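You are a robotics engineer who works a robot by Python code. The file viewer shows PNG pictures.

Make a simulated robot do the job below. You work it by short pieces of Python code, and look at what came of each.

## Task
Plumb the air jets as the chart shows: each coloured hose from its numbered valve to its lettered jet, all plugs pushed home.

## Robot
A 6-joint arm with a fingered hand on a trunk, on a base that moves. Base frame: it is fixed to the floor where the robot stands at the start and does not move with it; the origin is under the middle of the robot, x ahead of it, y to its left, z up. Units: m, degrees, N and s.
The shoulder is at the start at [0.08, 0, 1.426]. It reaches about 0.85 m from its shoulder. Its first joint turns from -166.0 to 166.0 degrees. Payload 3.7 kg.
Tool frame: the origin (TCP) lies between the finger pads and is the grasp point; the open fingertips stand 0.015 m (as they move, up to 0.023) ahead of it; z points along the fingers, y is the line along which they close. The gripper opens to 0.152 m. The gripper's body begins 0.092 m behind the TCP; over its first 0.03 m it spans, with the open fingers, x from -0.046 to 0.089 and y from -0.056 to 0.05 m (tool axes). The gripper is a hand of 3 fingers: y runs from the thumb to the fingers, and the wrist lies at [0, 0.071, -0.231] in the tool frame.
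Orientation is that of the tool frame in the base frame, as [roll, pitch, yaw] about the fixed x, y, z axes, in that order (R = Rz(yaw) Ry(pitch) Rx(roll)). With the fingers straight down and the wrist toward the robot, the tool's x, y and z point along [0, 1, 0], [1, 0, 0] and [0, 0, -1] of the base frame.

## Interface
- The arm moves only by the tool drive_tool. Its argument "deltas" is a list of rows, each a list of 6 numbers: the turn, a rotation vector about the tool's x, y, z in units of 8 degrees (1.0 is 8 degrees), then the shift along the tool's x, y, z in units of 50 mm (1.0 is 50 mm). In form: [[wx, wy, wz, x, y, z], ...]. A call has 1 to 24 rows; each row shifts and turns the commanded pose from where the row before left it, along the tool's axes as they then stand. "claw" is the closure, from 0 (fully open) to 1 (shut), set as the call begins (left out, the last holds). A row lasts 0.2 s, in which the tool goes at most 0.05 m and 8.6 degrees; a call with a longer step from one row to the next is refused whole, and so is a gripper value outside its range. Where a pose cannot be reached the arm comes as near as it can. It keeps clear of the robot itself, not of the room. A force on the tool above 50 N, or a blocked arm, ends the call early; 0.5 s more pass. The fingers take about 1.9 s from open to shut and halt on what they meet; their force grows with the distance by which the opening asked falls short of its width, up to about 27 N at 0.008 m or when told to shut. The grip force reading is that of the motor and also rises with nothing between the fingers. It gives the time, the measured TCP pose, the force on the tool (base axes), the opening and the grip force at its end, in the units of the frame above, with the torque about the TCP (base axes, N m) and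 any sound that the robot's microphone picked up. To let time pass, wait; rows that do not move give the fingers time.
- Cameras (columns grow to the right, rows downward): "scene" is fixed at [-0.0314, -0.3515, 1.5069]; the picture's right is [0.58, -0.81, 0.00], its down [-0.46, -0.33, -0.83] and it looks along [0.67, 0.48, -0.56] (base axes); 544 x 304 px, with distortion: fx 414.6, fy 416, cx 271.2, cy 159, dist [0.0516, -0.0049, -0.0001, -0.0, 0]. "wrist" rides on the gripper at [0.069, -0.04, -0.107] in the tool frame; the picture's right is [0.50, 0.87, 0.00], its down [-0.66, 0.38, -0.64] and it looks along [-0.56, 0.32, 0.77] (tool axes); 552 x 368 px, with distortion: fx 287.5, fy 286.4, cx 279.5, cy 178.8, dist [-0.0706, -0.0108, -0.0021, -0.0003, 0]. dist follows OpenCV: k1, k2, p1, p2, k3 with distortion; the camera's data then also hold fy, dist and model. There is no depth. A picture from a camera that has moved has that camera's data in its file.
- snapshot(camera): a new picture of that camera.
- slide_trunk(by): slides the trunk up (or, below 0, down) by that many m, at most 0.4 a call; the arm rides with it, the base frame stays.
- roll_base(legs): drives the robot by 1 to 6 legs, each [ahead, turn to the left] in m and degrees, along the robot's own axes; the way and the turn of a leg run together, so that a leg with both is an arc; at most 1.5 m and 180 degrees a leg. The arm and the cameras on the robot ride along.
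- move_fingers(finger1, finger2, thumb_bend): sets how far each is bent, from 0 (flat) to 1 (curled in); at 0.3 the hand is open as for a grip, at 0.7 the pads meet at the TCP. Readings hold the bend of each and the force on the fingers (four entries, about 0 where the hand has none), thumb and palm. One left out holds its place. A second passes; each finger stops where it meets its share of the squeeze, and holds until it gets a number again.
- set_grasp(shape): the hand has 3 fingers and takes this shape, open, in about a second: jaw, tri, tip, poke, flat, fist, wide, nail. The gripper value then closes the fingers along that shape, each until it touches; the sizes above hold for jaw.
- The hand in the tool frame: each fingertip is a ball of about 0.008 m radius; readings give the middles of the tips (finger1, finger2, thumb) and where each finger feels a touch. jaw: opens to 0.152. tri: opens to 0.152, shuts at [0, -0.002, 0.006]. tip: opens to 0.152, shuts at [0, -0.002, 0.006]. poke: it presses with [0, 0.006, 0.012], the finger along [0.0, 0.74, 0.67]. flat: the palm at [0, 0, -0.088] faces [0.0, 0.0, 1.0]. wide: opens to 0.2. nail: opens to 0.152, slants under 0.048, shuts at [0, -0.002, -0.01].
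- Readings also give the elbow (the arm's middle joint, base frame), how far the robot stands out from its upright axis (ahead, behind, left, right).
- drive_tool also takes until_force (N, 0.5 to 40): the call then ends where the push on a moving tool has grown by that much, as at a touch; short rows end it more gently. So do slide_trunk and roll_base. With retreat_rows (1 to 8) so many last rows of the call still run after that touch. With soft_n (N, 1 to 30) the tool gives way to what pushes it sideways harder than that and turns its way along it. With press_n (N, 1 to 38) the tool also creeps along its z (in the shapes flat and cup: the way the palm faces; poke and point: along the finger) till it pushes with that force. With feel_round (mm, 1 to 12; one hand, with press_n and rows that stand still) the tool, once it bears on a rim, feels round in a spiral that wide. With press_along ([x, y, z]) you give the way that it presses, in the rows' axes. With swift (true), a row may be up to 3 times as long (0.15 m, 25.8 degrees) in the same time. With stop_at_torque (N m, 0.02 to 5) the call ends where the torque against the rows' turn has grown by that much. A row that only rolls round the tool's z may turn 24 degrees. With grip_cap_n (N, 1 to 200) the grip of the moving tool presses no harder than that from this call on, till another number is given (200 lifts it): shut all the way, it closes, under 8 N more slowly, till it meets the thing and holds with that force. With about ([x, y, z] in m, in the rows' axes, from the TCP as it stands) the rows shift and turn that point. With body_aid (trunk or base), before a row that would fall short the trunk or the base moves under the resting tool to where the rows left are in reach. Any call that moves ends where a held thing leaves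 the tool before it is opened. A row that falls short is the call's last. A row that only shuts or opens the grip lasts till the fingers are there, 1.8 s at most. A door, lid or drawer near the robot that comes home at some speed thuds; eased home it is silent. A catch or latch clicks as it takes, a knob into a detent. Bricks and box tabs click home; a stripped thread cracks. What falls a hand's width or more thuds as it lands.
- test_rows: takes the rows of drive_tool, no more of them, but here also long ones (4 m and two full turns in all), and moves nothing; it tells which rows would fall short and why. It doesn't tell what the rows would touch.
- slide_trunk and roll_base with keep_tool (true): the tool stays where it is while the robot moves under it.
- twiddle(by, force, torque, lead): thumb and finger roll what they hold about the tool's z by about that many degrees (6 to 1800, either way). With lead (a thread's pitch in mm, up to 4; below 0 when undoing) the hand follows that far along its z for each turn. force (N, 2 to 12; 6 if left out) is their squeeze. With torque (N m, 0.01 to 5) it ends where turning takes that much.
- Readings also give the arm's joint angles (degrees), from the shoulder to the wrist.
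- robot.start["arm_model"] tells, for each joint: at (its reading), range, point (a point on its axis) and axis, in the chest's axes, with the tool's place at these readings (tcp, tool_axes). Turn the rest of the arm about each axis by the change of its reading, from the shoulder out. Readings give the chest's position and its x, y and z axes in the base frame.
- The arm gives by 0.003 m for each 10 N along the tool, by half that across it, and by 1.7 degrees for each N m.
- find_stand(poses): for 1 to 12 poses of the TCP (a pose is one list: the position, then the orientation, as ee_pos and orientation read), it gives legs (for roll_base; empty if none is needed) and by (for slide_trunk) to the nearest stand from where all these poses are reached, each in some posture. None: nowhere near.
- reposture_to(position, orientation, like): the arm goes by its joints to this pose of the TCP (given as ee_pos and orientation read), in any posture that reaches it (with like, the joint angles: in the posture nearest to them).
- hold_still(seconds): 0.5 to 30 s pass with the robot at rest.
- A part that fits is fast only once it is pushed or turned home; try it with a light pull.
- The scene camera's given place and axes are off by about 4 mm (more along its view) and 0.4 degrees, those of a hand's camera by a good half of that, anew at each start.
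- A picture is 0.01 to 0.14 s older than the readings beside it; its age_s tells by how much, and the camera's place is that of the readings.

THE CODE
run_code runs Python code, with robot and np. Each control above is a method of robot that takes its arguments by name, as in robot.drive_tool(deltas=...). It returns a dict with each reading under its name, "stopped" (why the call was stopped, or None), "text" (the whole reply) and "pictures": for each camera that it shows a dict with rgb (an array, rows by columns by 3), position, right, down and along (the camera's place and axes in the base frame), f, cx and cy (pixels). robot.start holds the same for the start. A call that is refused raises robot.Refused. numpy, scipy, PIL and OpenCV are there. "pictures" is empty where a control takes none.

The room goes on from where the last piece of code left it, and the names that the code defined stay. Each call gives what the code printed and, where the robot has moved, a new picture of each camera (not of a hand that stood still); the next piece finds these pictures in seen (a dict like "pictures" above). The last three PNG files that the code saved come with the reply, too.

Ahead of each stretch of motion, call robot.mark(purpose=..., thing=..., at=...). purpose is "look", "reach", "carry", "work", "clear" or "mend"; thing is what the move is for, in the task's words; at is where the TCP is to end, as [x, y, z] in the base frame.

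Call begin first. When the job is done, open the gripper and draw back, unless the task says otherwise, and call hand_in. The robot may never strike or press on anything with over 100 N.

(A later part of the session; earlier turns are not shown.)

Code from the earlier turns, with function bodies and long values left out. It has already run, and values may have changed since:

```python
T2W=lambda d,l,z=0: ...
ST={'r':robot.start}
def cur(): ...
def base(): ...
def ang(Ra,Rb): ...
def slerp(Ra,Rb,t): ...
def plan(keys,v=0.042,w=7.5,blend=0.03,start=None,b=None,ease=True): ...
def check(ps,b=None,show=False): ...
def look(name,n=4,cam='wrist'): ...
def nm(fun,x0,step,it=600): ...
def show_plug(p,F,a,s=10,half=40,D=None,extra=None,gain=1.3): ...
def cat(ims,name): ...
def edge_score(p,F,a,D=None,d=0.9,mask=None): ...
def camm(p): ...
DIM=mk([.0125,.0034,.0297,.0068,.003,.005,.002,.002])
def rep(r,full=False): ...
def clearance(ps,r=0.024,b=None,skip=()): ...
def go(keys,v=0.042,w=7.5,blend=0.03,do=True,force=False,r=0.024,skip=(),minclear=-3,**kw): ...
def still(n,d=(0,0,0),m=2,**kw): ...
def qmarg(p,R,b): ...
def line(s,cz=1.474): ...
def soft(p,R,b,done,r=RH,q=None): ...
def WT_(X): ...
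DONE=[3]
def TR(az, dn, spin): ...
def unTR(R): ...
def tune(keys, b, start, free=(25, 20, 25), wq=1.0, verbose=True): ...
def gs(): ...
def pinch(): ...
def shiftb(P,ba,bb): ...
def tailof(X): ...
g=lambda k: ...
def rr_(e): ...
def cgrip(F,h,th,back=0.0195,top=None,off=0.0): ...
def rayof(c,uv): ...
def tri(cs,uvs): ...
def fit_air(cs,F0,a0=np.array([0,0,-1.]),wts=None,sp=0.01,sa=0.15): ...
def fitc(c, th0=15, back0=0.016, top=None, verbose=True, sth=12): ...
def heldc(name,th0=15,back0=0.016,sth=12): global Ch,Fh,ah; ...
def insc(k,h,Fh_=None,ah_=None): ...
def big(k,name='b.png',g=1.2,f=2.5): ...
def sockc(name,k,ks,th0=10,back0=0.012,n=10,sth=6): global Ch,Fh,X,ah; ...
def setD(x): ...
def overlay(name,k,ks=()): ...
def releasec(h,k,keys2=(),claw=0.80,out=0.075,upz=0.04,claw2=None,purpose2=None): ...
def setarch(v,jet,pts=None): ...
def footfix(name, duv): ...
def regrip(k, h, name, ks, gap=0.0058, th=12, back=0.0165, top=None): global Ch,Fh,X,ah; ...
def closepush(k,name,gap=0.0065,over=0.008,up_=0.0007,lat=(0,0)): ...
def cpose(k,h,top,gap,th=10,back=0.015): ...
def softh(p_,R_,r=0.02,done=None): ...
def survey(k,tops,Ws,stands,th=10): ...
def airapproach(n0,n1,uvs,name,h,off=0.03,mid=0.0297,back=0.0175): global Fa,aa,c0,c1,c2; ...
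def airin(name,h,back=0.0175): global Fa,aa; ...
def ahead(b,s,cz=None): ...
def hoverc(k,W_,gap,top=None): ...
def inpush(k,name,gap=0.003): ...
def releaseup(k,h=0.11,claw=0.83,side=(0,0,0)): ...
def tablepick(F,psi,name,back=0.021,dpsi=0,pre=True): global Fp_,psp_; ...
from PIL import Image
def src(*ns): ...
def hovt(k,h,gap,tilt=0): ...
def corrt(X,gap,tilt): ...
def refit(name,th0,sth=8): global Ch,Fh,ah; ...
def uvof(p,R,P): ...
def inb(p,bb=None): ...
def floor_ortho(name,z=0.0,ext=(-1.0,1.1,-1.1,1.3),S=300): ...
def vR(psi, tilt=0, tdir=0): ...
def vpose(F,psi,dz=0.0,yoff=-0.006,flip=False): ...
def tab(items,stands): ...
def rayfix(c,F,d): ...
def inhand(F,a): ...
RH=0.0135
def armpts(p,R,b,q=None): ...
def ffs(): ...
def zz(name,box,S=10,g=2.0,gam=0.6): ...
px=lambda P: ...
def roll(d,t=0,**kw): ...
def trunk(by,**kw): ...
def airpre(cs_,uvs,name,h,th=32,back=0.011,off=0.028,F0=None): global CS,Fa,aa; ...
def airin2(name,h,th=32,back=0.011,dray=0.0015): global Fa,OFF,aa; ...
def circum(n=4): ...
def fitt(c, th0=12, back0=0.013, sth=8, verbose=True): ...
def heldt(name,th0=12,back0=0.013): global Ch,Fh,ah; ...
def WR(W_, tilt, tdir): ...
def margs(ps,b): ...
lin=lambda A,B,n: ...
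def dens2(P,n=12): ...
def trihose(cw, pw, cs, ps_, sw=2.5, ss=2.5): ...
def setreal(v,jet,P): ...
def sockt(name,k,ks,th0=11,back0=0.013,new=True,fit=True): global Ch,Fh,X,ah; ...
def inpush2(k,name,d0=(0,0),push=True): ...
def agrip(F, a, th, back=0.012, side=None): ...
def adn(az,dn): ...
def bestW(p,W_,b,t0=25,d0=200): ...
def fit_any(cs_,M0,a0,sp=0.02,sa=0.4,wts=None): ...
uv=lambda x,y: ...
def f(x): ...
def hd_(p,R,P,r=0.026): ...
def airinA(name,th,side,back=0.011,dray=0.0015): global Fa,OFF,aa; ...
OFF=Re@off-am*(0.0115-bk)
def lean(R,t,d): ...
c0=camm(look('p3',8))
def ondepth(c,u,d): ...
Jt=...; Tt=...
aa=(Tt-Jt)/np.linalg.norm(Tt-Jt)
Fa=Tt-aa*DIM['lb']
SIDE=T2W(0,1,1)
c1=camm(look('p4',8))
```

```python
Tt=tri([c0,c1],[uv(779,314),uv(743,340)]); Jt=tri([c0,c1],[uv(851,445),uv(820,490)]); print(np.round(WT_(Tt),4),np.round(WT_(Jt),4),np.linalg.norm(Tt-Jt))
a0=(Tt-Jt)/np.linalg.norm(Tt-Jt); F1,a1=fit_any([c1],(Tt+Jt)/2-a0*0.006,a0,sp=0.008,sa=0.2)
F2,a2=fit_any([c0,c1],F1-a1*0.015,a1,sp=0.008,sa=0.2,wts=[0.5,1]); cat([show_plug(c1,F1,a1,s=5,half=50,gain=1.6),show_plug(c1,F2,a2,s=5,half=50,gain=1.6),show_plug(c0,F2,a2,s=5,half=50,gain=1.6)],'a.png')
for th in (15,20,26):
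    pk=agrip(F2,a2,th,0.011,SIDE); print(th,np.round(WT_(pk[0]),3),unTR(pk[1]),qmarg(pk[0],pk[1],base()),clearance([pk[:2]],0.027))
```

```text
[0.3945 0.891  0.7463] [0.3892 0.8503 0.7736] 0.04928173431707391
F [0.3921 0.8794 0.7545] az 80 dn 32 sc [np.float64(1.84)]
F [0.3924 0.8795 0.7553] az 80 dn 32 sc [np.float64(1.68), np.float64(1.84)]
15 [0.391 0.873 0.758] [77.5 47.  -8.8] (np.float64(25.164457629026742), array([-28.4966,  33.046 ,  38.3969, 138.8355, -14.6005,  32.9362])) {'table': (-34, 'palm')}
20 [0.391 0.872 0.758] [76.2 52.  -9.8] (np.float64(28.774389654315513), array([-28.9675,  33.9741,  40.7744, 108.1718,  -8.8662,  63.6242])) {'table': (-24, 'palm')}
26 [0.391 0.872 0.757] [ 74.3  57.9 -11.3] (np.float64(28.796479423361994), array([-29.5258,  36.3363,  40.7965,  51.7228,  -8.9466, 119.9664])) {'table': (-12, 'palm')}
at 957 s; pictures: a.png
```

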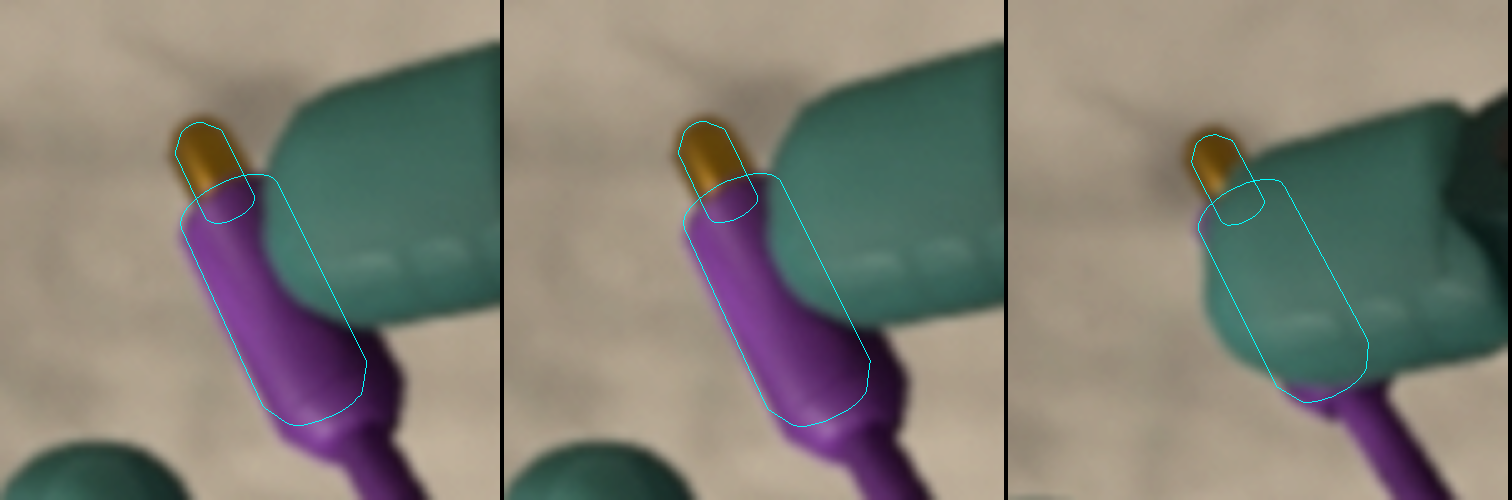

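```python
def fit_ray(c,tipuv,jointuv,others=(),rng=np.arange(0.10,0.26,0.006),top=4):
    o,r1=rayof(c,tipuv); _,r2=rayof(c,jointuv); Lt=DIM['L']+DIM['lb']; S=[]
    for d1 in rng:
        T_=o+r1*d1; b_=(T_-o)@r2; disc=b_**2-(d1**2-Lt**2)
        if disc<0: continue
        for sg in (-1,1):
            J_=o+r2*(b_+sg*np.sqrt(disc)); a_=(T_-J_)/Lt; F_=T_-a_*DIM['lb']; S.append((edge_score(c,F_,a_),F_,a_))
    S.sort(key=lambda t:-t[0]); R_=[]
    for s,F_,a_ in S[:top]:
        F_,a_=fit_any([c]+list(others),F_-a_*0.015,a_,sp=0.02,sa=0.4,wts=[1]+[0.5]*len(others)); R_.append((edge_score(c,F_,a_),F_,a_))
    return max(R_,key=lambda t:t[0])[1:]
F1,a1=fit_ray(c1,uv(743,340),uv(820,490)); Image.fromarray(show_plug(c1,F1,a1,s=6,half=50,gain=1.6)).save('a.png')
for th in (15,20,26):
    pk=agrip(F1,a1,th,0.011,SIDE); print(th,np.round(WT_(pk[0]),3),unTR(pk[1]),qmarg(pk[0],pk[1],base()),clearance([pk[:2]],0.027))
```

```text
F [0.4022 0.8766 0.7748] az 85 dn 34 sc [np.float64(2.05)]
F [0.4035 0.8764 0.7772] az 87 dn 37 sc [np.float64(2.04)]
F [0.4125 0.8733 0.7959] az 51 dn -25 sc [np.float64(1.78)]
F [0.4133 0.8732 0.7975] az 51 dn -26 sc [np.float64(1.78)]
15 [0.402 0.87  0.778] [83.4 49.3 -4.7] (np.float64(34.77141166250802), array([-25.2443,  32.0055,  46.7714,  95.1981, -15.9873,  78.8086])) {'table': (-12, 'palm')}
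20 [0.402 0.869 0.777] [82.7 54.3 -5.2] (np.float64(35.69714431849892), array([-25.7578,  33.6032,  47.6971,  67.9787, -16.0585, 105.7861])) {'table': (-4, 'palm')}
26 [0.402 0.869 0.777] [81.6 60.2 -6.2] (np.float64(34.613282202056645), array([-26.3943,  36.4555,  46.6133,  44.6448, -19.3278, 128.6787])) {'table': (6, 'palm')}
at 957 s; pictures: a.png
```

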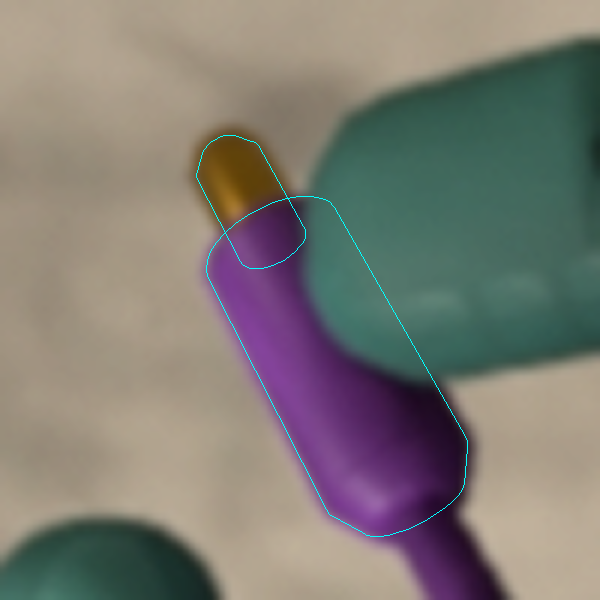

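```python
Fa=rayfix(c1,F1,-0.003); aa=adn(87,38); pk=agrip(Fa,aa,29,0.011,SIDE); print(unTR(pk[1]),qmarg(pk[0],pk[1],base()),clearance([pk[:2]],0.027))
airinA('p5',29,SIDE,dray=0.0)
```

```text
[84.4 67.  -4.3] (np.float64(29.8205857647675), array([-26.0561,  41.505 ,  41.8206,  35.4793, -25.5945, 137.7947])) {'table': (18, 'f1')}
rows 4 margin 34 maxstep 3 minJ6 26 end [-26.  42.  42.  35. -26. 138.] | every row is in reach | {'table': (18, 'f1')}
t 958.4 pos [0.5393, 0.7929, 0.7815] ori [-157.1, -1.6, -11.3] F [-0.9, -0.3, -0.2] ff [0.1, 0.0, 0.0, 0.0] chz 1.2626 stop  []
F [0.4029 0.8775 0.7802] az 86 dn 36 sc [np.float64(2.04)]
back 9.8 off [-0.1 -0.6 -0.4] [ 0.02 -0.51  0.86]
to move [-0.2 -0.6  1.3]
at 958 s; pictures: scene, wrist, a.png
```

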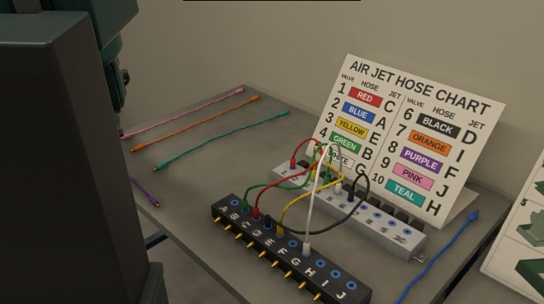

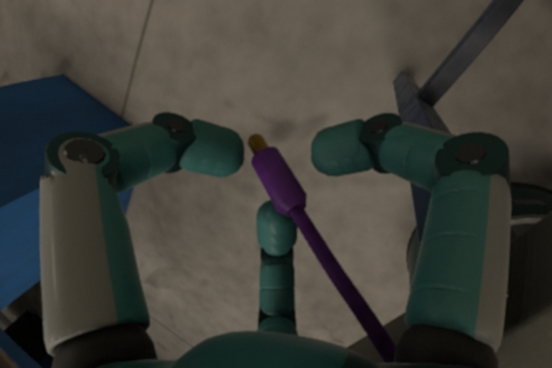

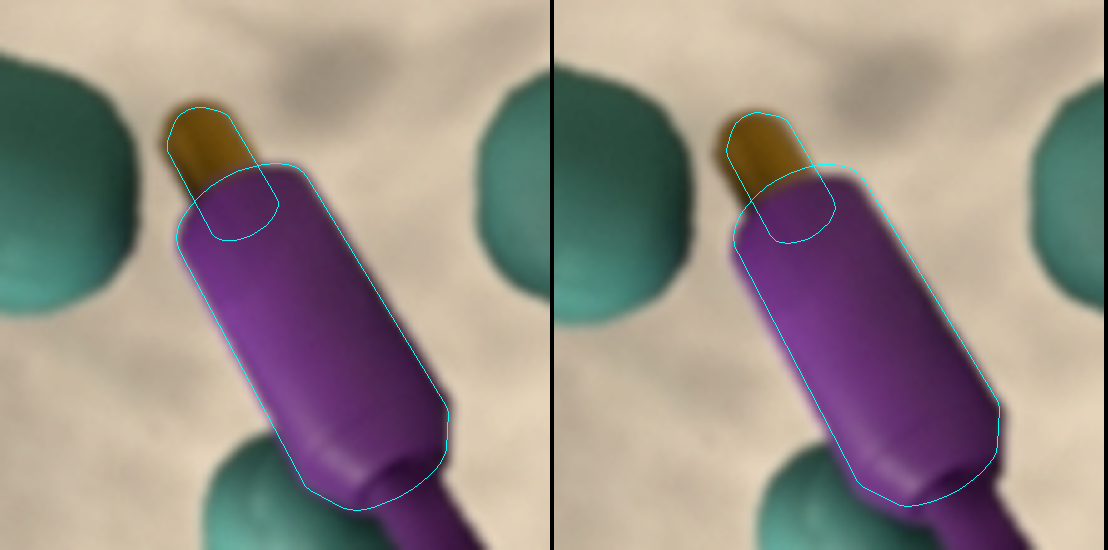

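```python
still(7,OFF-aa*0.001,claw=1.0,grip_cap_n=10); gs(); heldt('p6')
```

```text
t 960.2 pos [0.5387, 0.79, 0.783] ori [-157.0, -1.6, -11.3] F [0.0, 0.7, -1.5] ff [4.7, 4.1, 5.1, 0.0] chz 1.2626 stop  ['mean force: [0.01, 0.19, -0.29]']
[4.7, 4.1, 5.1] [[12.9, 7.9, -11.2], [-7.2, 3.7, -11.0], [-0.6, -16.8, -9.8]] [[8.6, 3.6, -12.5], [-0.9, 2.1, -11.5], [1.9, -10.5, -6.2]]
centre [  4.8  -3.2 -10.1] back 6.1 theta 19.2 ntilt -2.2 off -0.3 1.0 sc 1.76 tip [  3.5 -10.6  14. ]
at 960 s; pictures: scene, wrist, a.png
```

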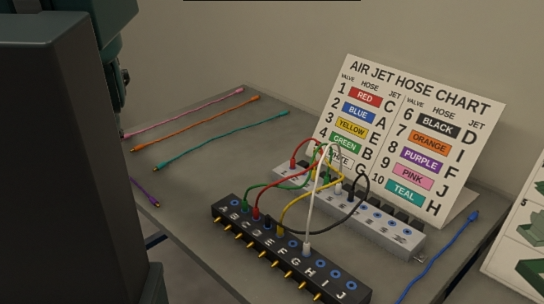

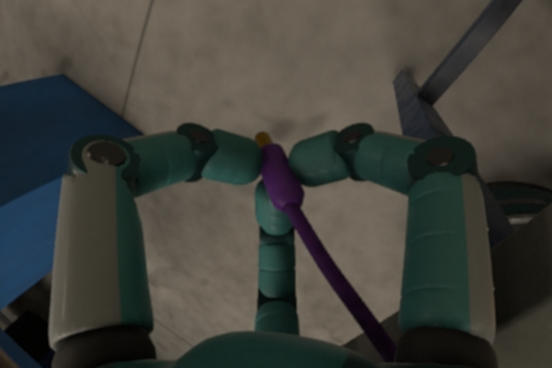

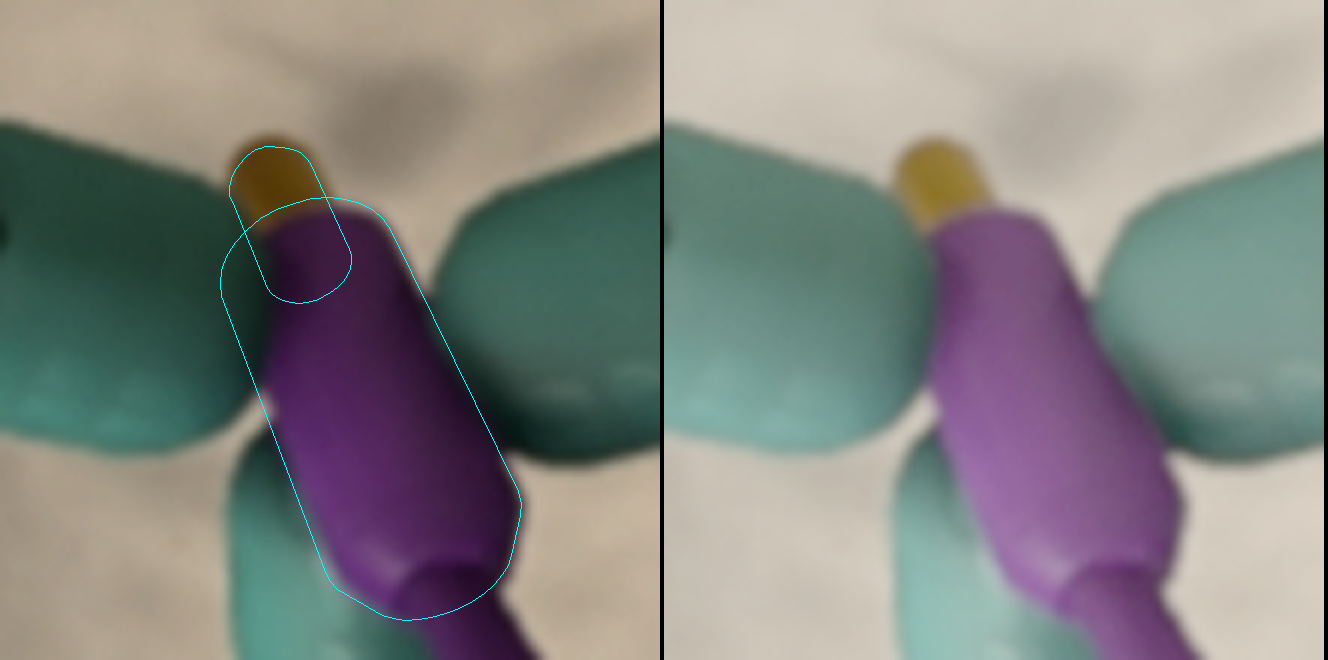

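```python
still(4,claw=1.0,grip_cap_n=18); gs(); heldt('p7',th0=14,back0=0.009)
print(clearance([hoverc('F',240,-0.013)],RH,line(-0.28)))
```

```text
t 961.1 pos [0.5387, 0.7899, 0.783] ori [-157.0, -1.6, -11.3] F [-0.2, -0.3, -0.2] ff [9.6, 8.9, 10.4, 0.0] chz 1.2626 stop  ['mean force: [-0.17, -0.03, -0.16]']
[9.6, 8.9, 10.4] [[13.3, 7.1, -11.2], [-5.9, 4.3, -10.8], [-0.7, -16.1, -9.7]] [[7.9, 3.4, -12.3], [-0.9, 1.4, -11.5], [2.0, -9.5, -6.8]]
centre [  4.8  -3.1 -10.1] back 5.9 theta 15.9 ntilt -2.7 off -0.2 0.7 sc 1.78 tip [ 3.4 -9.3 14.1]
{'table': (35, 'th'), 'jets': (-1, 'th'), 'plugs': (-2, 'th')}
at 961 s; pictures: scene, wrist, a.png
```

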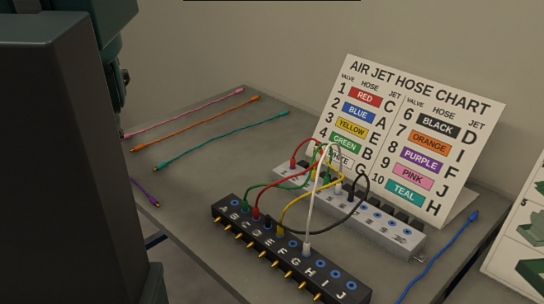

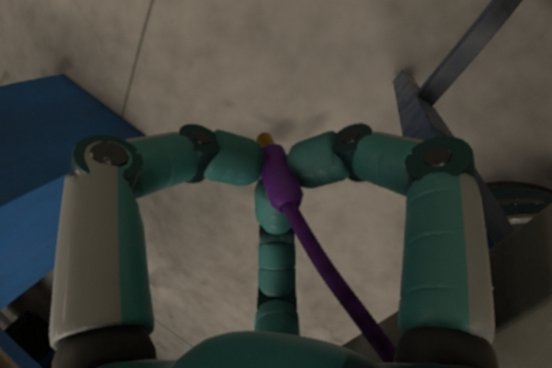

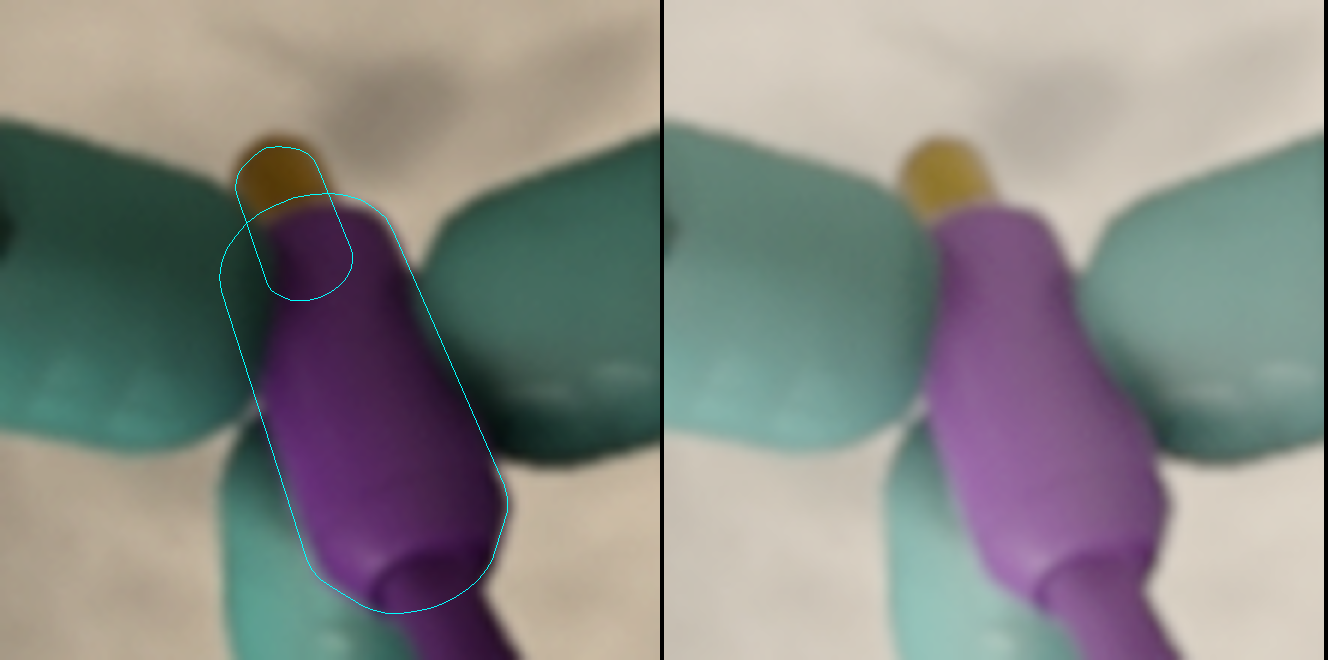

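```python
pe,Re=cur(); d_=Re@np.array([0.003,0.0,0.0])-aa*0.006
still(4,claw=0.81); still(2,d_)
c3=camm(look('p8',8)); F3,a3=fit_any([c3],Fa-aa*0.015,aa,sp=0.008,sa=0.15); inhand(F3,a3); inhand(rayfix(c3,F3,-0.003),a3); Image.fromarray(show_plug(c3,F3,a3,s=5,half=55,gain=2)).save('a.png'); gs()
```

```text
t 962.9 pos [0.5387, 0.79, 0.7831] ori [-157.2, -1.7, -11.4] F [0.4, -0.2, 1.1] ff [0.0, 0.0, 0.0, 0.0] chz 1.2626 stop  ['mean force: [0.02, 0.09, -0.15]']
t 963.6 pos [0.5406, 0.7865, 0.7858] ori [-157.2, -1.7, -11.4] F [-0.1, 0.8, 0.2] ff [0.0, 0.0, 0.0, 0.0] chz 1.2626 stop  []
F [0.4022 0.8785 0.7784] az 84 dn 36 sc [np.float64(1.85)]
back 18.7 off [-4.1  0.1  0.2] [ 0.04 -0.52  0.85]
back 17.0 off [-2.5 -1.4 -0.8] [ 0.04 -0.52  0.85]
[0.0, 0.0, 0.0] [[19.7, 11.4, -9.8], [-20.6, 10.6, -9.8], [-0.7, -23.2, -9.8]] []
at 964 s; pictures: scene, wrist, a.png
```

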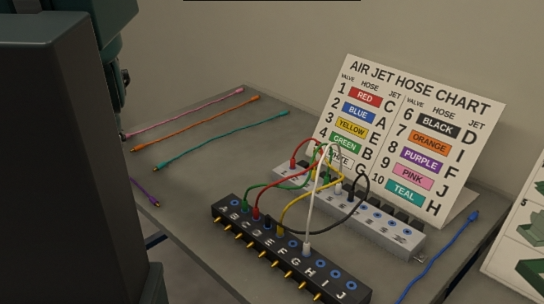

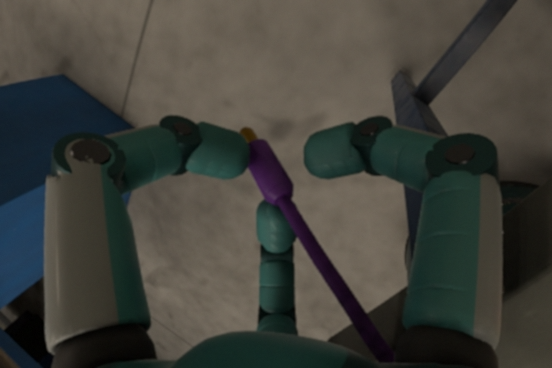

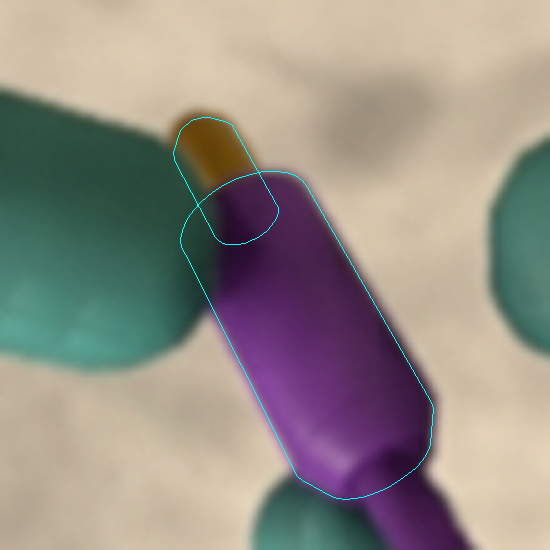

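```python
pe,Re=cur(); still(7,Re@np.array([-0.0015,0,0])+aa*0.0005,claw=1.0,grip_cap_n=10); gs(); heldt('p9',th0=14,back0=0.011)
print(clearance([hoverc('F',240,-0.013)],RH,line(-0.28)),clearance([hoverc('F',120,-0.013)],RH,line(-0.28)))
```

```text
t 965.6 pos [0.5387, 0.7882, 0.7868] ori [-157.2, -1.7, -11.4] F [-0.6, 0.3, 0.2] ff [7.5, 8.0, 4.7, 0.0] chz 1.2626 stop  ['mean force: [-0.14, -0.07, 0.35]']
[7.5, 8.0, 4.7] [[10.7, 5.6, -10.6], [-11.7, 6.6, -11.0], [0.1, -14.1, -11.0]] [[4.2, 2.9, -11.4], [-6.1, 4.2, -10.6], [0.0, -8.2, -7.1]]
centre [-1.6 -1.3 -9.7] back 15.0 theta 11.5 ntilt -2.6 off 0.5 1.4 sc 1.62 tip [-2.5 -6.6 23.3]
{'jets': (10, 'th'), 'plugs': (3, 'th')} {'jets': (10, 'th'), 'plugs': (1, 'th')}
at 966 s; pictures: scene, wrist, a.png
```

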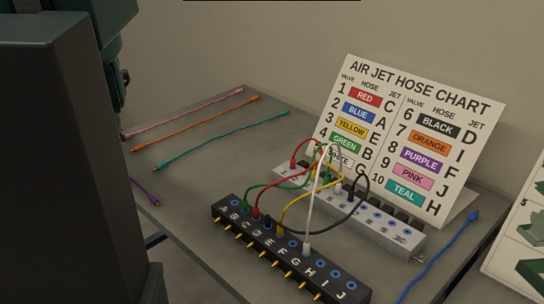

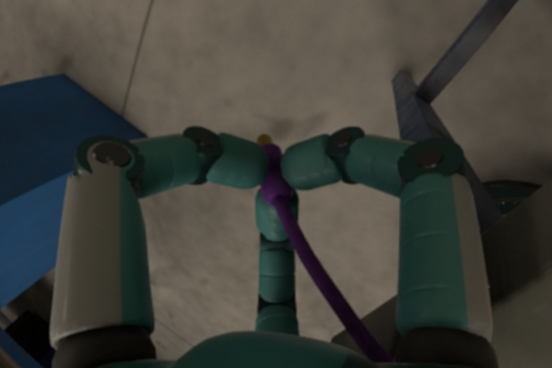

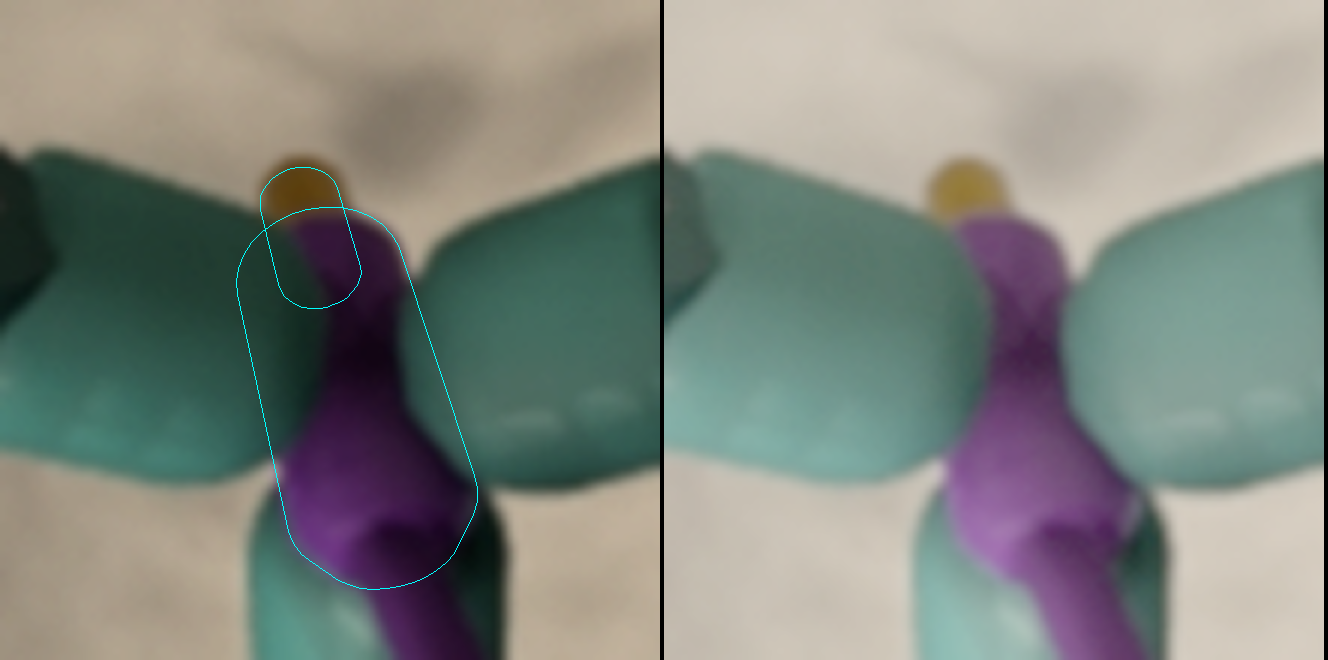

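```python
still(3,claw=1.0,grip_cap_n=16); gs(); heldt('p10',th0=11,back0=0.015)
b0=base()
for W_ in (240,120):
    print(W_,[(s,[int(qmarg(*hoverc('F',W_,g),line(s))[0]) for g in (-0.013,0.03,0.09)],int(qmarg(*hoverc('F',W_,0),line(s))[1][5]) if qmarg(*hoverc('F',W_,0),line(s))[1] is not None else None) for s in (-0.36,-0.32,-0.28,-0.24,-0.2)])
    print(softh(*hoverc('F',W_,-0.013),RH),softh(*hoverc('F',W_,0.03),RH))
```

```text
t 966.7 pos [0.5386, 0.7882, 0.7869] ori [-157.2, -1.7, -11.4] F [-0.2, 0.9, -0.3] ff [12.5, 12.7, 9.4, 0.1] chz 1.2626 stop  ['mean force: [-0.06, -0.27, -0.14]']
[12.5, 12.7, 9.4] [[10.7, 5.6, -10.6], [-10.6, 6.2, -11.4], [0.2, -12.6, -10.7]] [[5.2, 2.9, -10.9], [-7.2, 4.0, -11.1], [0.6, -7.2, -7.4]]
centre [-1.4 -0.8 -9.8] back 15.1 theta 8.8 ntilt -2.7 off 0.1 0.8 sc 1.63 tip [-2.9 -5.2 23.7]
240 [(-0.36, [33, 42, 31], 115), (-0.32, [39, 37, 26], 114), (-0.28, [33, 32, 21], 112), (-0.24, [29, 28, 17], 109), (-0.2, [25, 24, 14], 105)]
3:palm9 6:f23 5:palm-1 3:th0 5:palm7
120 [(-0.36, [14, 36, 24], -100), (-0.32, [37, 32, 21], -107), (-0.28, [38, 30, 19], -113), (-0.24, [33, 29, 18], -118), (-0.2, [28, 28, 18], -123)]
3:palm12 6:th7 5:palm29 3:f2-2 5:palm18
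at 967 s; pictures: scene, wrist, a.png
```

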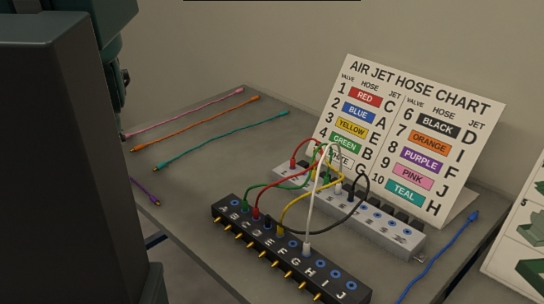

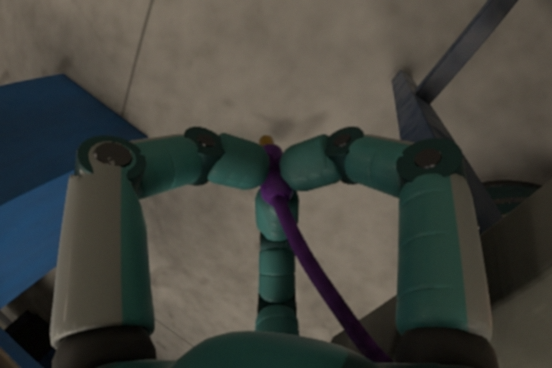

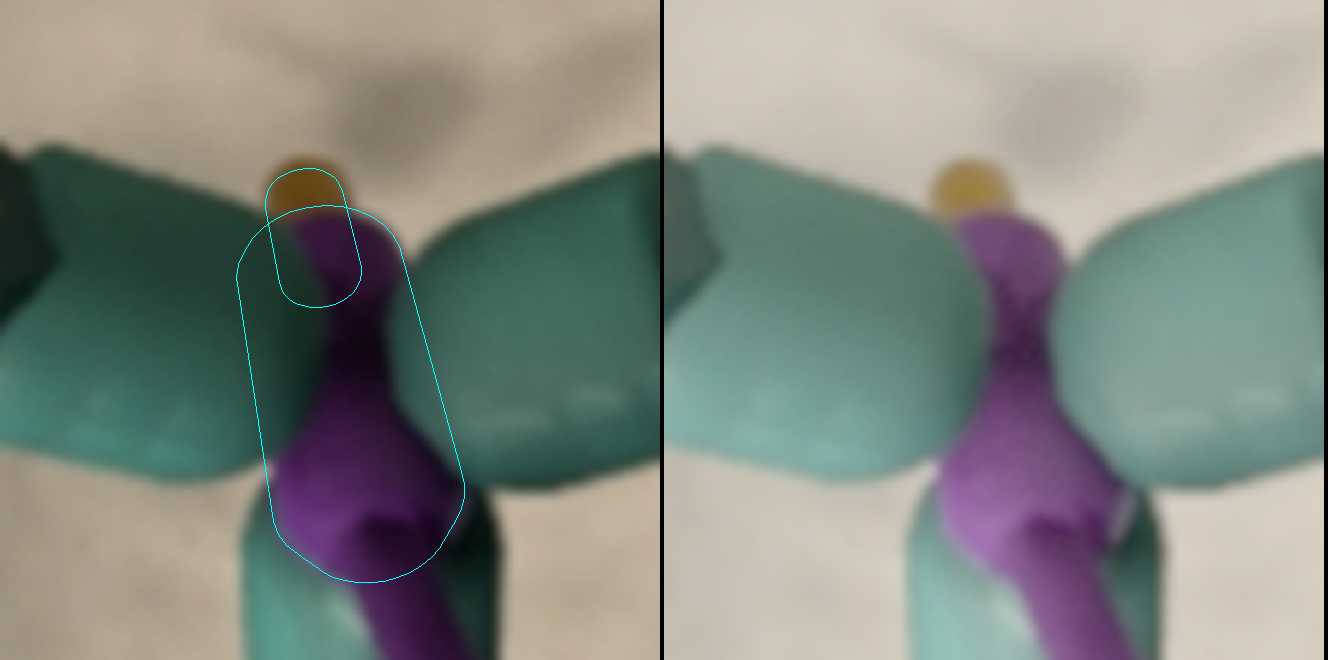

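```python
for W_ in (180,186):
  for cz in (1.474,1.40):
    o=[]
    for s in (-0.36,-0.3,-0.24,-0.18,-0.12,-0.06):
        r_=[qmarg(*hoverc('F',W_,g),line(s,cz)) for g in (-0.013,0.04)]; hp=hoverc('F',W_,0.04); r_.append(qmarg(hp[0]+T2W(-0.08,0,0),hp[1],line(s,cz)))
        o.append((s,[int(x[0]) for x in r_],[None if x[1] is None else int(x[1][5]) for x in r_]))
    print(W_,cz,o)
print(qmarg(*hoverc('F',180,0),line(-0.24))[1],qmarg(*hoverc('F',180,0),line(-0.12))[1])
```

```text
180 1.474 [(-0.36, [2, 0, 1], [-169, -171, -170]), (-0.3, [-4, -5, -5], [-176, -177, -177]), (-0.24, [-4, -3, -2], [176, 175, 174]), (-0.18, [4, 3, 6], [167, 168, 165]), (-0.12, [14, 12, 14], [157, 159, 152]), (-0.06, [18, 18, 17], [145, 148, 138])]
180 1.4 [(-0.36, [0, -1, 0], [-171, -173, -172]), (-0.3, [-5, -6, -6], [-177, -178, -178]), (-0.24, [-3, -3, -2], [175, 175, 174]), (-0.18, [3, 2, 5], [168, 169, 166]), (-0.12, [12, 10, 15], [159, 161, 156]), (-0.06, [18, 19, 14], [149, 152, 144])]
186 1.474 [(-0.36, [-5, -6, -5], [-177, -178, -177]), (-0.3, [-3, -3, -4], [175, 175, 176]), (-0.24, [3, 2, 3], [168, 169, 168]), (-0.18, [11, 10, 13], [160, 161, 158]), (-0.12, [19, 19, 15], [150, 152, 146]), (-0.06, [18, 18, 18], [139, 142, 132])]
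186 1.4 [(-0.36, [-6, -7, -6], [-178, -179, -178]), (-0.3, [-3, -3, -3], [175, 175, 175]), (-0.24, [2, 2, 2], [169, 169, 169]), (-0.18, [9, 8, 11], [162, 163, 160]), (-0.12, [18, 16, 16], [153, 155, 150]), (-0.06, [18, 18, 14], [143, 147, 139])]
[ 49.1853  12.9454  82.2742  -0.6625 -63.88   176.0141] [ 66.2413   1.7712  96.7611   8.8235 -68.4059 157.7919]
at 967 s; pictures: none, as the robot has not moved
```

```python
b0=base(); bH=ahead(b0,0,1.474); b1=ahead(b0,-0.08,1.474)
k1=[(T2W(0.395,0.875,0.86),TR(88,62,0)),(T2W(0.32,0.82,0.87),TR(92,55,0))]
ps=go(k1,r=RH,do=False,blend=0.03); print([int(qmarg(p,R,b0)[0]) for p,R in ps])
st=shiftb(k1[-1],b0,b1); print(np.round(WT_(st[0]),3))
hp=hoverc('F',182,0.035); pre=(hp[0]+T2W(-0.085,0,0.005),hp[1]); print(unTR(hp[1]),np.round(WT_(pre[0]),3))
keys=tune([((0.36,0.53,1.04),62,55,0),((0.41,0.28,0.99),28,62,5),pre],b1,st)
ps=plan(keys,start=st,b=b1,blend=0.1); print(check(ps,b1)); print([int(qmarg(p,R,b1)[0]) for p,R in ps]); print([round(soft(p,R,b1,DONE,RH)[0]*1e3) for p,R in ps]); print(clearance(ps,RH,b1)); print([np.round(WT_(armpts(p,R,b1)[1]),2).tolist() for p,R in ps[::4]])
```

```text
rows 6 margin 15 maxstep 11 minJ6 28 end [-31.  20.  91.  24. -40. 157.] | every row is in reach | {'table': (20, 'f1')}
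[30, 27, 22, 18, 16, 15, 15]
[0.263 0.763 1.081]
[-160.8   80.8 -162.5] [0.41  0.054 0.94 ]
(0.36, 0.53, 1.04) [51. 71.  6.] 16
(0.41, 0.28, 0.99) [35. 57.  4.] 20
rows 21 margin -7 maxstep 351 minJ6 27 end [ 74. -11. 118.  14. -79. 149.]
[15, 8, -1, -5, 1, 7, 12, 15, 8, 0, -7, -14, -19, -17, 18, 17, 16, 17, 9, 12, 14, 14]
[-100, -100, -100, -100, -100, -100, -100, -100, -100, -100, -100, -100, -100, -100, -89, -81, -59, -37, -38, -40, -25, -26]
{}
[[0.21, 0.32, 1.17], [0.19, 0.25, 1.14], [0.17, 0.16, 1.13], [0.04, 0.08, 1.17], [0.03, 0.22, 1.16], [0.14, 0.2, 1.13]]
at 968 s; pictures: scene, wrist
```

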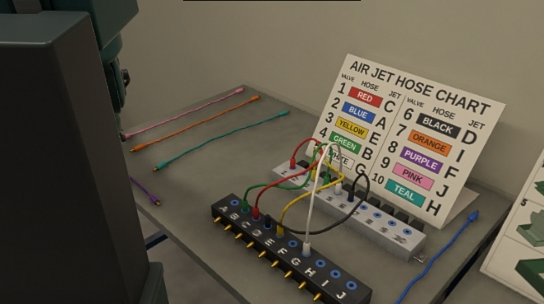

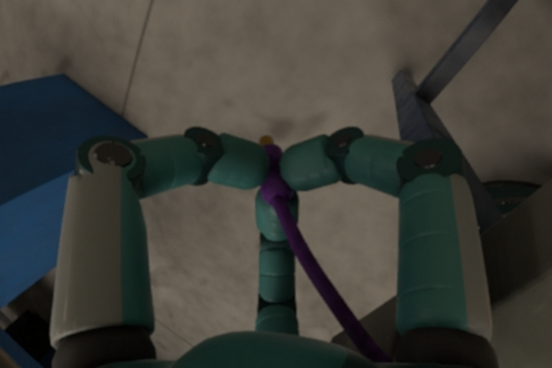

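```python
def optpath(pts,b,start,end=None,x0=None,mt=13,wr=0.02,j6=None,it=3,verbose=True):
    # pts: table positions; x0: (W,tilt_x,tilt_y) seeds; keeps joint margin and keeps the turns between keys small
    def RR(x): return WR(x[0],np.hypot(x[1],x[2]),np.degrees(np.arctan2(x[2],x[1])))
    xs=[np.array(x,float) for x in x0]; P=[T2W(*p) for p in pts]
    def mg(p,R):
        m,q=qmarg(p,R,b)
        if q is not None and j6 is not None and q[5]*j6<-60: m=min(m,-20)
        return min(m,mt)
    for _ in range(it):
        for i in range(len(P)):
            prv=start if i==0 else (P[i-1],RR(xs[i-1])); nx=end if i==len(P)-1 else (P[i+1],RR(xs[i+1]))
            def f(x):
                R=RR(x); c=-mg(P[i],R)*2+wr*0.1*((x-x0[i])**2).sum()
                for o in (prv,nx):
                    if o is not None: c+=-mg((P[i]+o[0])/2,slerp(R,o[1],0.5))+wr*0.1*ang(R,o[1])**2
                return c
            xs[i],_v=nm(f,xs[i],np.array([10.,8,8]),60)
    if verbose: print([np.round(x).tolist() for x in xs])
    return [(p,RR(x)) for p,x in zip(P,xs)]+([end] if end is not None else [])
for ds in (-0.08,-0.11):
    b1=ahead(b0,ds,1.474); st=shiftb(k1[-1],b0,b1)
    keys=optpath([(0.35,0.56,1.03),(0.405,0.38,0.99),(0.415,0.2,0.96)],b1,st,pre,[(255,-5,-15),(230,0,-5),(205,3,0)],j6=1)
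    ps=plan(keys,start=st,b=b1,blend=0.1); print(check(ps,b1)); print([int(qmarg(p,R,b1)[0]) for p,R in ps]); print([round(soft(p,R,b1,DONE,RH)[0]*1e3) for p,R in ps]); print(clearance(ps,RH,b1),[int(qmarg(*hoverc('F',182,g),b1)[0]) for g in (-0.013,0.04)])
```

```text
[[260.0, 3.0, -21.0], [239.0, 16.0, -7.0], [210.0, 16.0, -3.0]]
rows 20 margin 13 maxstep 7 minJ6 40 end [ 74. -11. 118.  14. -79. 149.]
[15, 14, 13, 12, 13, 14, 15, 14, 13, 12, 12, 13, 13, 12, 12, 12, 12, 12, 13, 14, 14]
[-100, -100, -100, -100, -100, -100, -100, -100, -100, -100, -100, -100, -92, -46, -4, 1, -22, -15, -14, -22, -26]
{} [17, 15]
[[259.0, 1.0, -21.0], [238.0, 8.0, -8.0], [210.0, 13.0, -4.0]]
rows 20 margin 13 maxstep 7 minJ6 40 end [ 67.  -9. 117.  10. -78. 156.]
[15, 14, 13, 12, 13, 14, 14, 13, 13, 13, 13, 13, 13, 12, 12, 13, 13, 12, 13, 13, 14]
[-100, -100, -100, -100, -100, -100, -100, -100, -100, -100, -100, -100, -91, -46, -8, -5, -22, -17, -15, -22, -26]
{} [12, 11]
at 968 s; pictures: none, as the robot has not moved
```

```python
robot.mark(purpose='carry',thing='purple hose to jet F',at=[float(x) for x in hp[0]])
go(k1,r=RH,blend=0.03); trunk(1.474-base()[3]); roll(-0.08); gs()
look('w2',6); look('s2',6,cam='scene'); big('w2','a.png'); big('s2','b.png')
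```

```text
rows 6 margin 15 maxstep 11 minJ6 28 end [-31.  20.  91.  24. -40. 157.] | every row is in reach | {'table': (20, 'f1')}
t 969.3 pos [0.4474, 0.7606, 0.8689] ori [-145.0, -0.2, -7.9] F [0.8, -0.5, -0.6] ff [12.5, 12.5, 9.4, 0.1] chz 1.2626 stop  []
t 972.4 pos [0.4469, 0.7589, 1.0794] ori [-145.0, -0.1, -7.8] F [-0.6, -0.8, -0.1] ff [11.9, 12.5, 9.6, 0.0] chz 1.4698 stop  []
t 974.1 pos [0.379, 0.7109, 1.0813] ori [-145.0, -0.2, -7.8] F [-0.1, -0.6, 0.4] ff [11.9, 12.5, 9.5, 0.1] chz 1.469 stop  []
[11.9, 12.5, 9.5] [[10.7, 5.6, -10.6], [-10.6, 6.2, -11.4], [0.2, -12.6, -10.7]] [[4.4, 3.1, -12.0], [-5.5, 3.8, -9.6], [-0.1, -7.7, -7.3]]
at 974 s; pictures: scene, wrist, a.png, b.png
```

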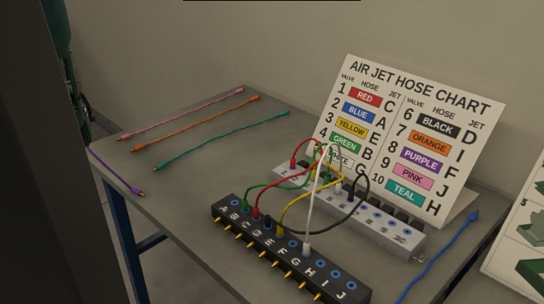

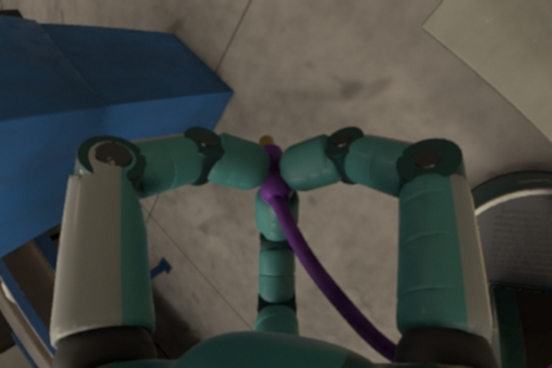

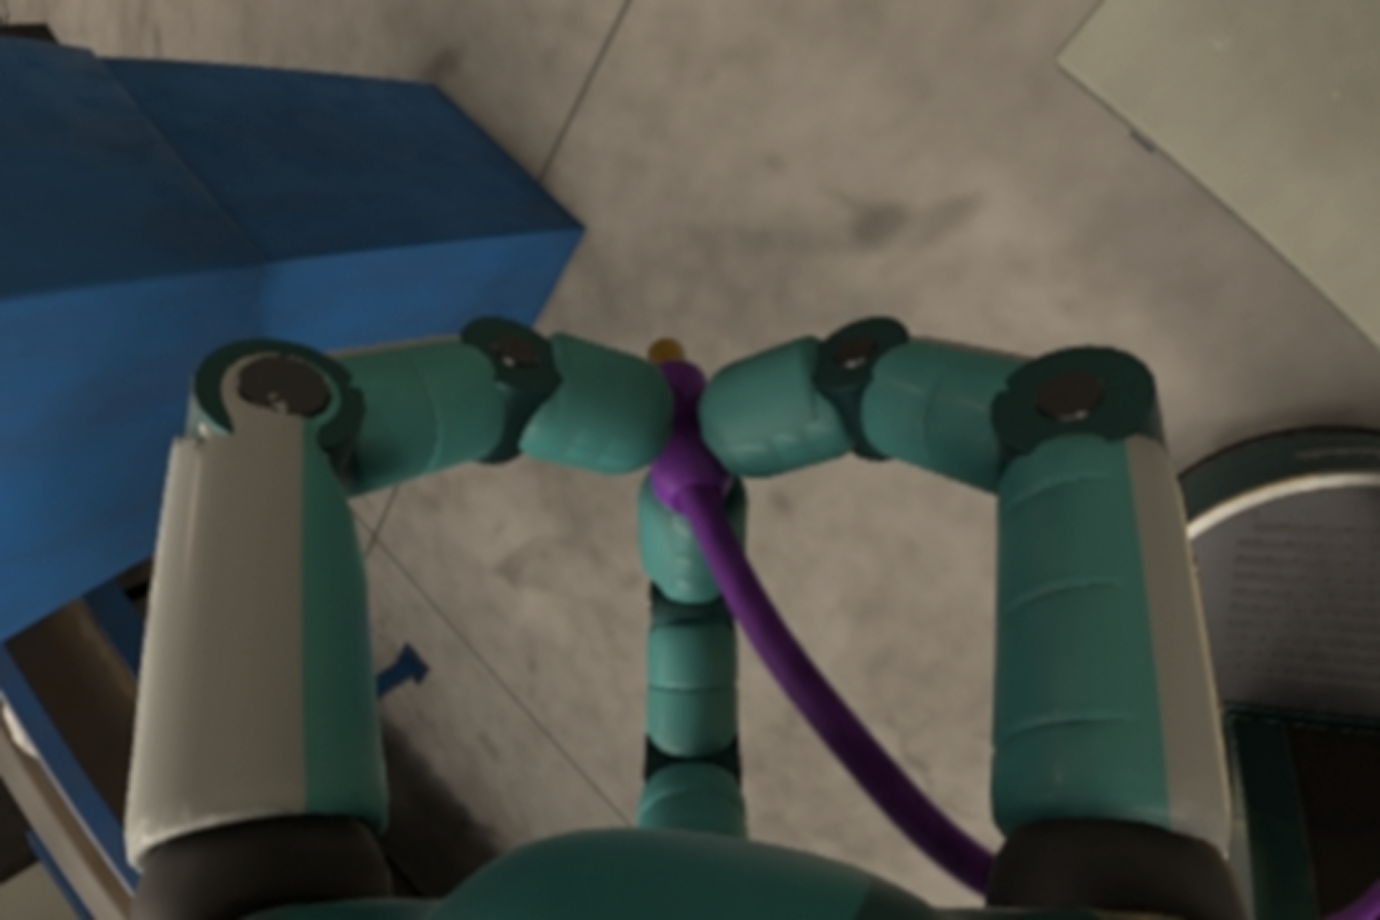

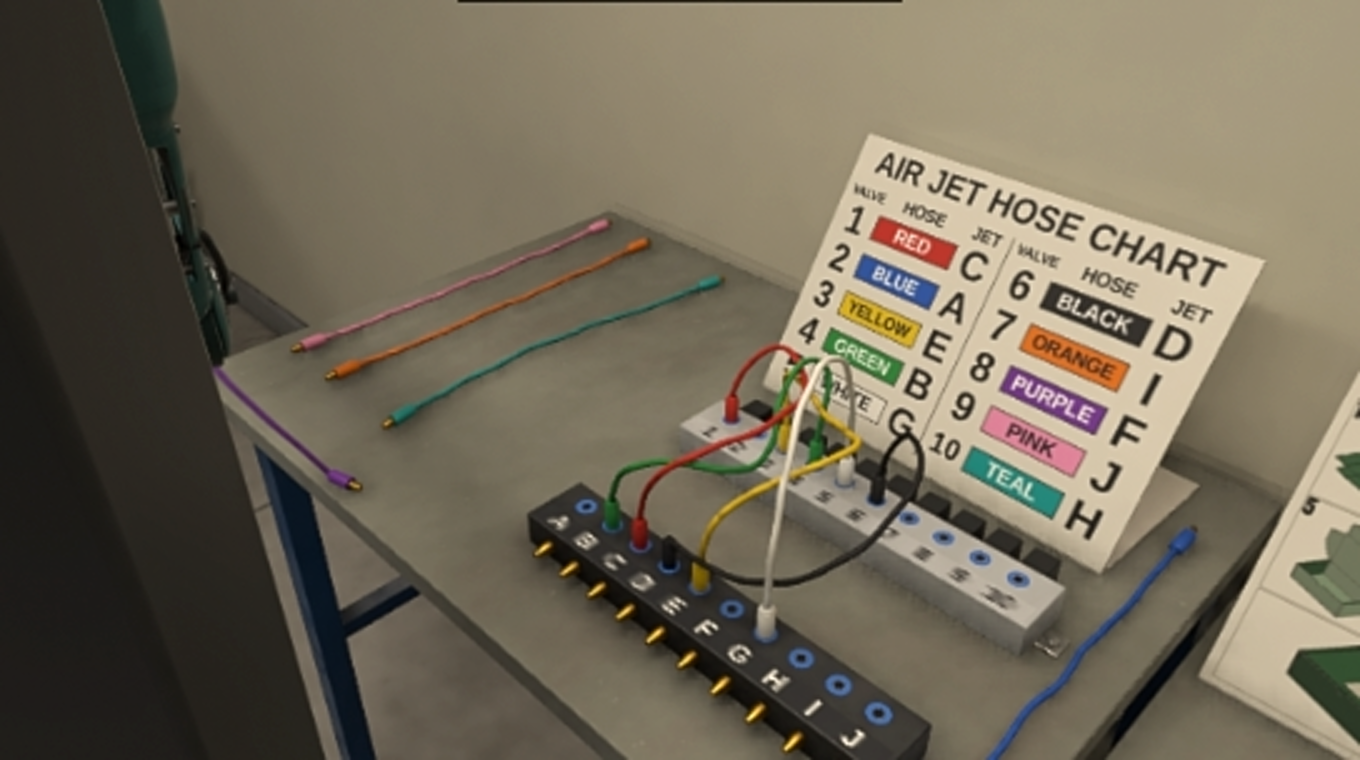

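```python
b1=base()
keys=optpath([(0.18,0.73,1.11),(0.25,0.60,1.05),(0.36,0.50,1.02),(0.405,0.37,0.99),(0.412,0.2,0.96)],b1,ST['cmd'],pre,[(275,0,-30),(270,0,-22),(255,3,-15),(239,16,-7),(210,16,-3)],j6=1)
ps=go(keys,r=RH,blend=0.08,do=False); print([int(qmarg(p,R,b1)[0]) for p,R in ps])
go(keys[:2],r=RH,blend=0.06); rep(robot.hold_still(seconds=1)); gs()
look('w2',6); look('s2',6,cam='scene'); big('w2','a.png'); big('s2','b.png')
```

```text
[[284.0, 5.0, -34.0], [273.0, 4.0, -25.0], [255.0, 7.0, -15.0], [238.0, 16.0, -7.0], [211.0, 16.0, -4.0]]
rows 22 margin 13 maxstep 7 minJ6 40 end [ 74. -10. 119.  13. -80. 150.] | every row is in reach | {}
[13, 13, 15, 14, 13, 13, 14, 13, 13, 13, 13, 13, 13, 13, 14, 13, 12, 12, 12, 12, 13, 14, 14]
rows 7 margin 13 maxstep 7 minJ6 40 end [-25.   0. 120.  26. -60. 158.] | every row is in reach | {}
t 979.8 pos [0.3462, 0.5524, 1.0495] ori [-154.9, 2.8, -5.9] F [-0.7, -0.2, -0.1] ff [12.5, 13.1, 9.5, 0.0] chz 1.4701 stop  []
t 980.8 pos [0.346, 0.5527, 1.0496] ori [-154.9, 2.8, -5.9] F [-0.3, 0.3, -0.4] ff [12.6, 13.0, 9.7, 0.1] chz 1.4701 stop  ['mean force: [-0.2, 0.11, -0.32]']
[12.6, 13.0, 9.7] [[10.7, 5.6, -10.6], [-10.6, 6.2, -11.4], [0.2, -12.6, -10.7]] [[5.0, 3.0, -10.6], [-5.9, 2.5, -10.2], [0.3, -7.9, -8.2]]
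at 981 s; pictures: scene, wrist, a.png, b.png
```

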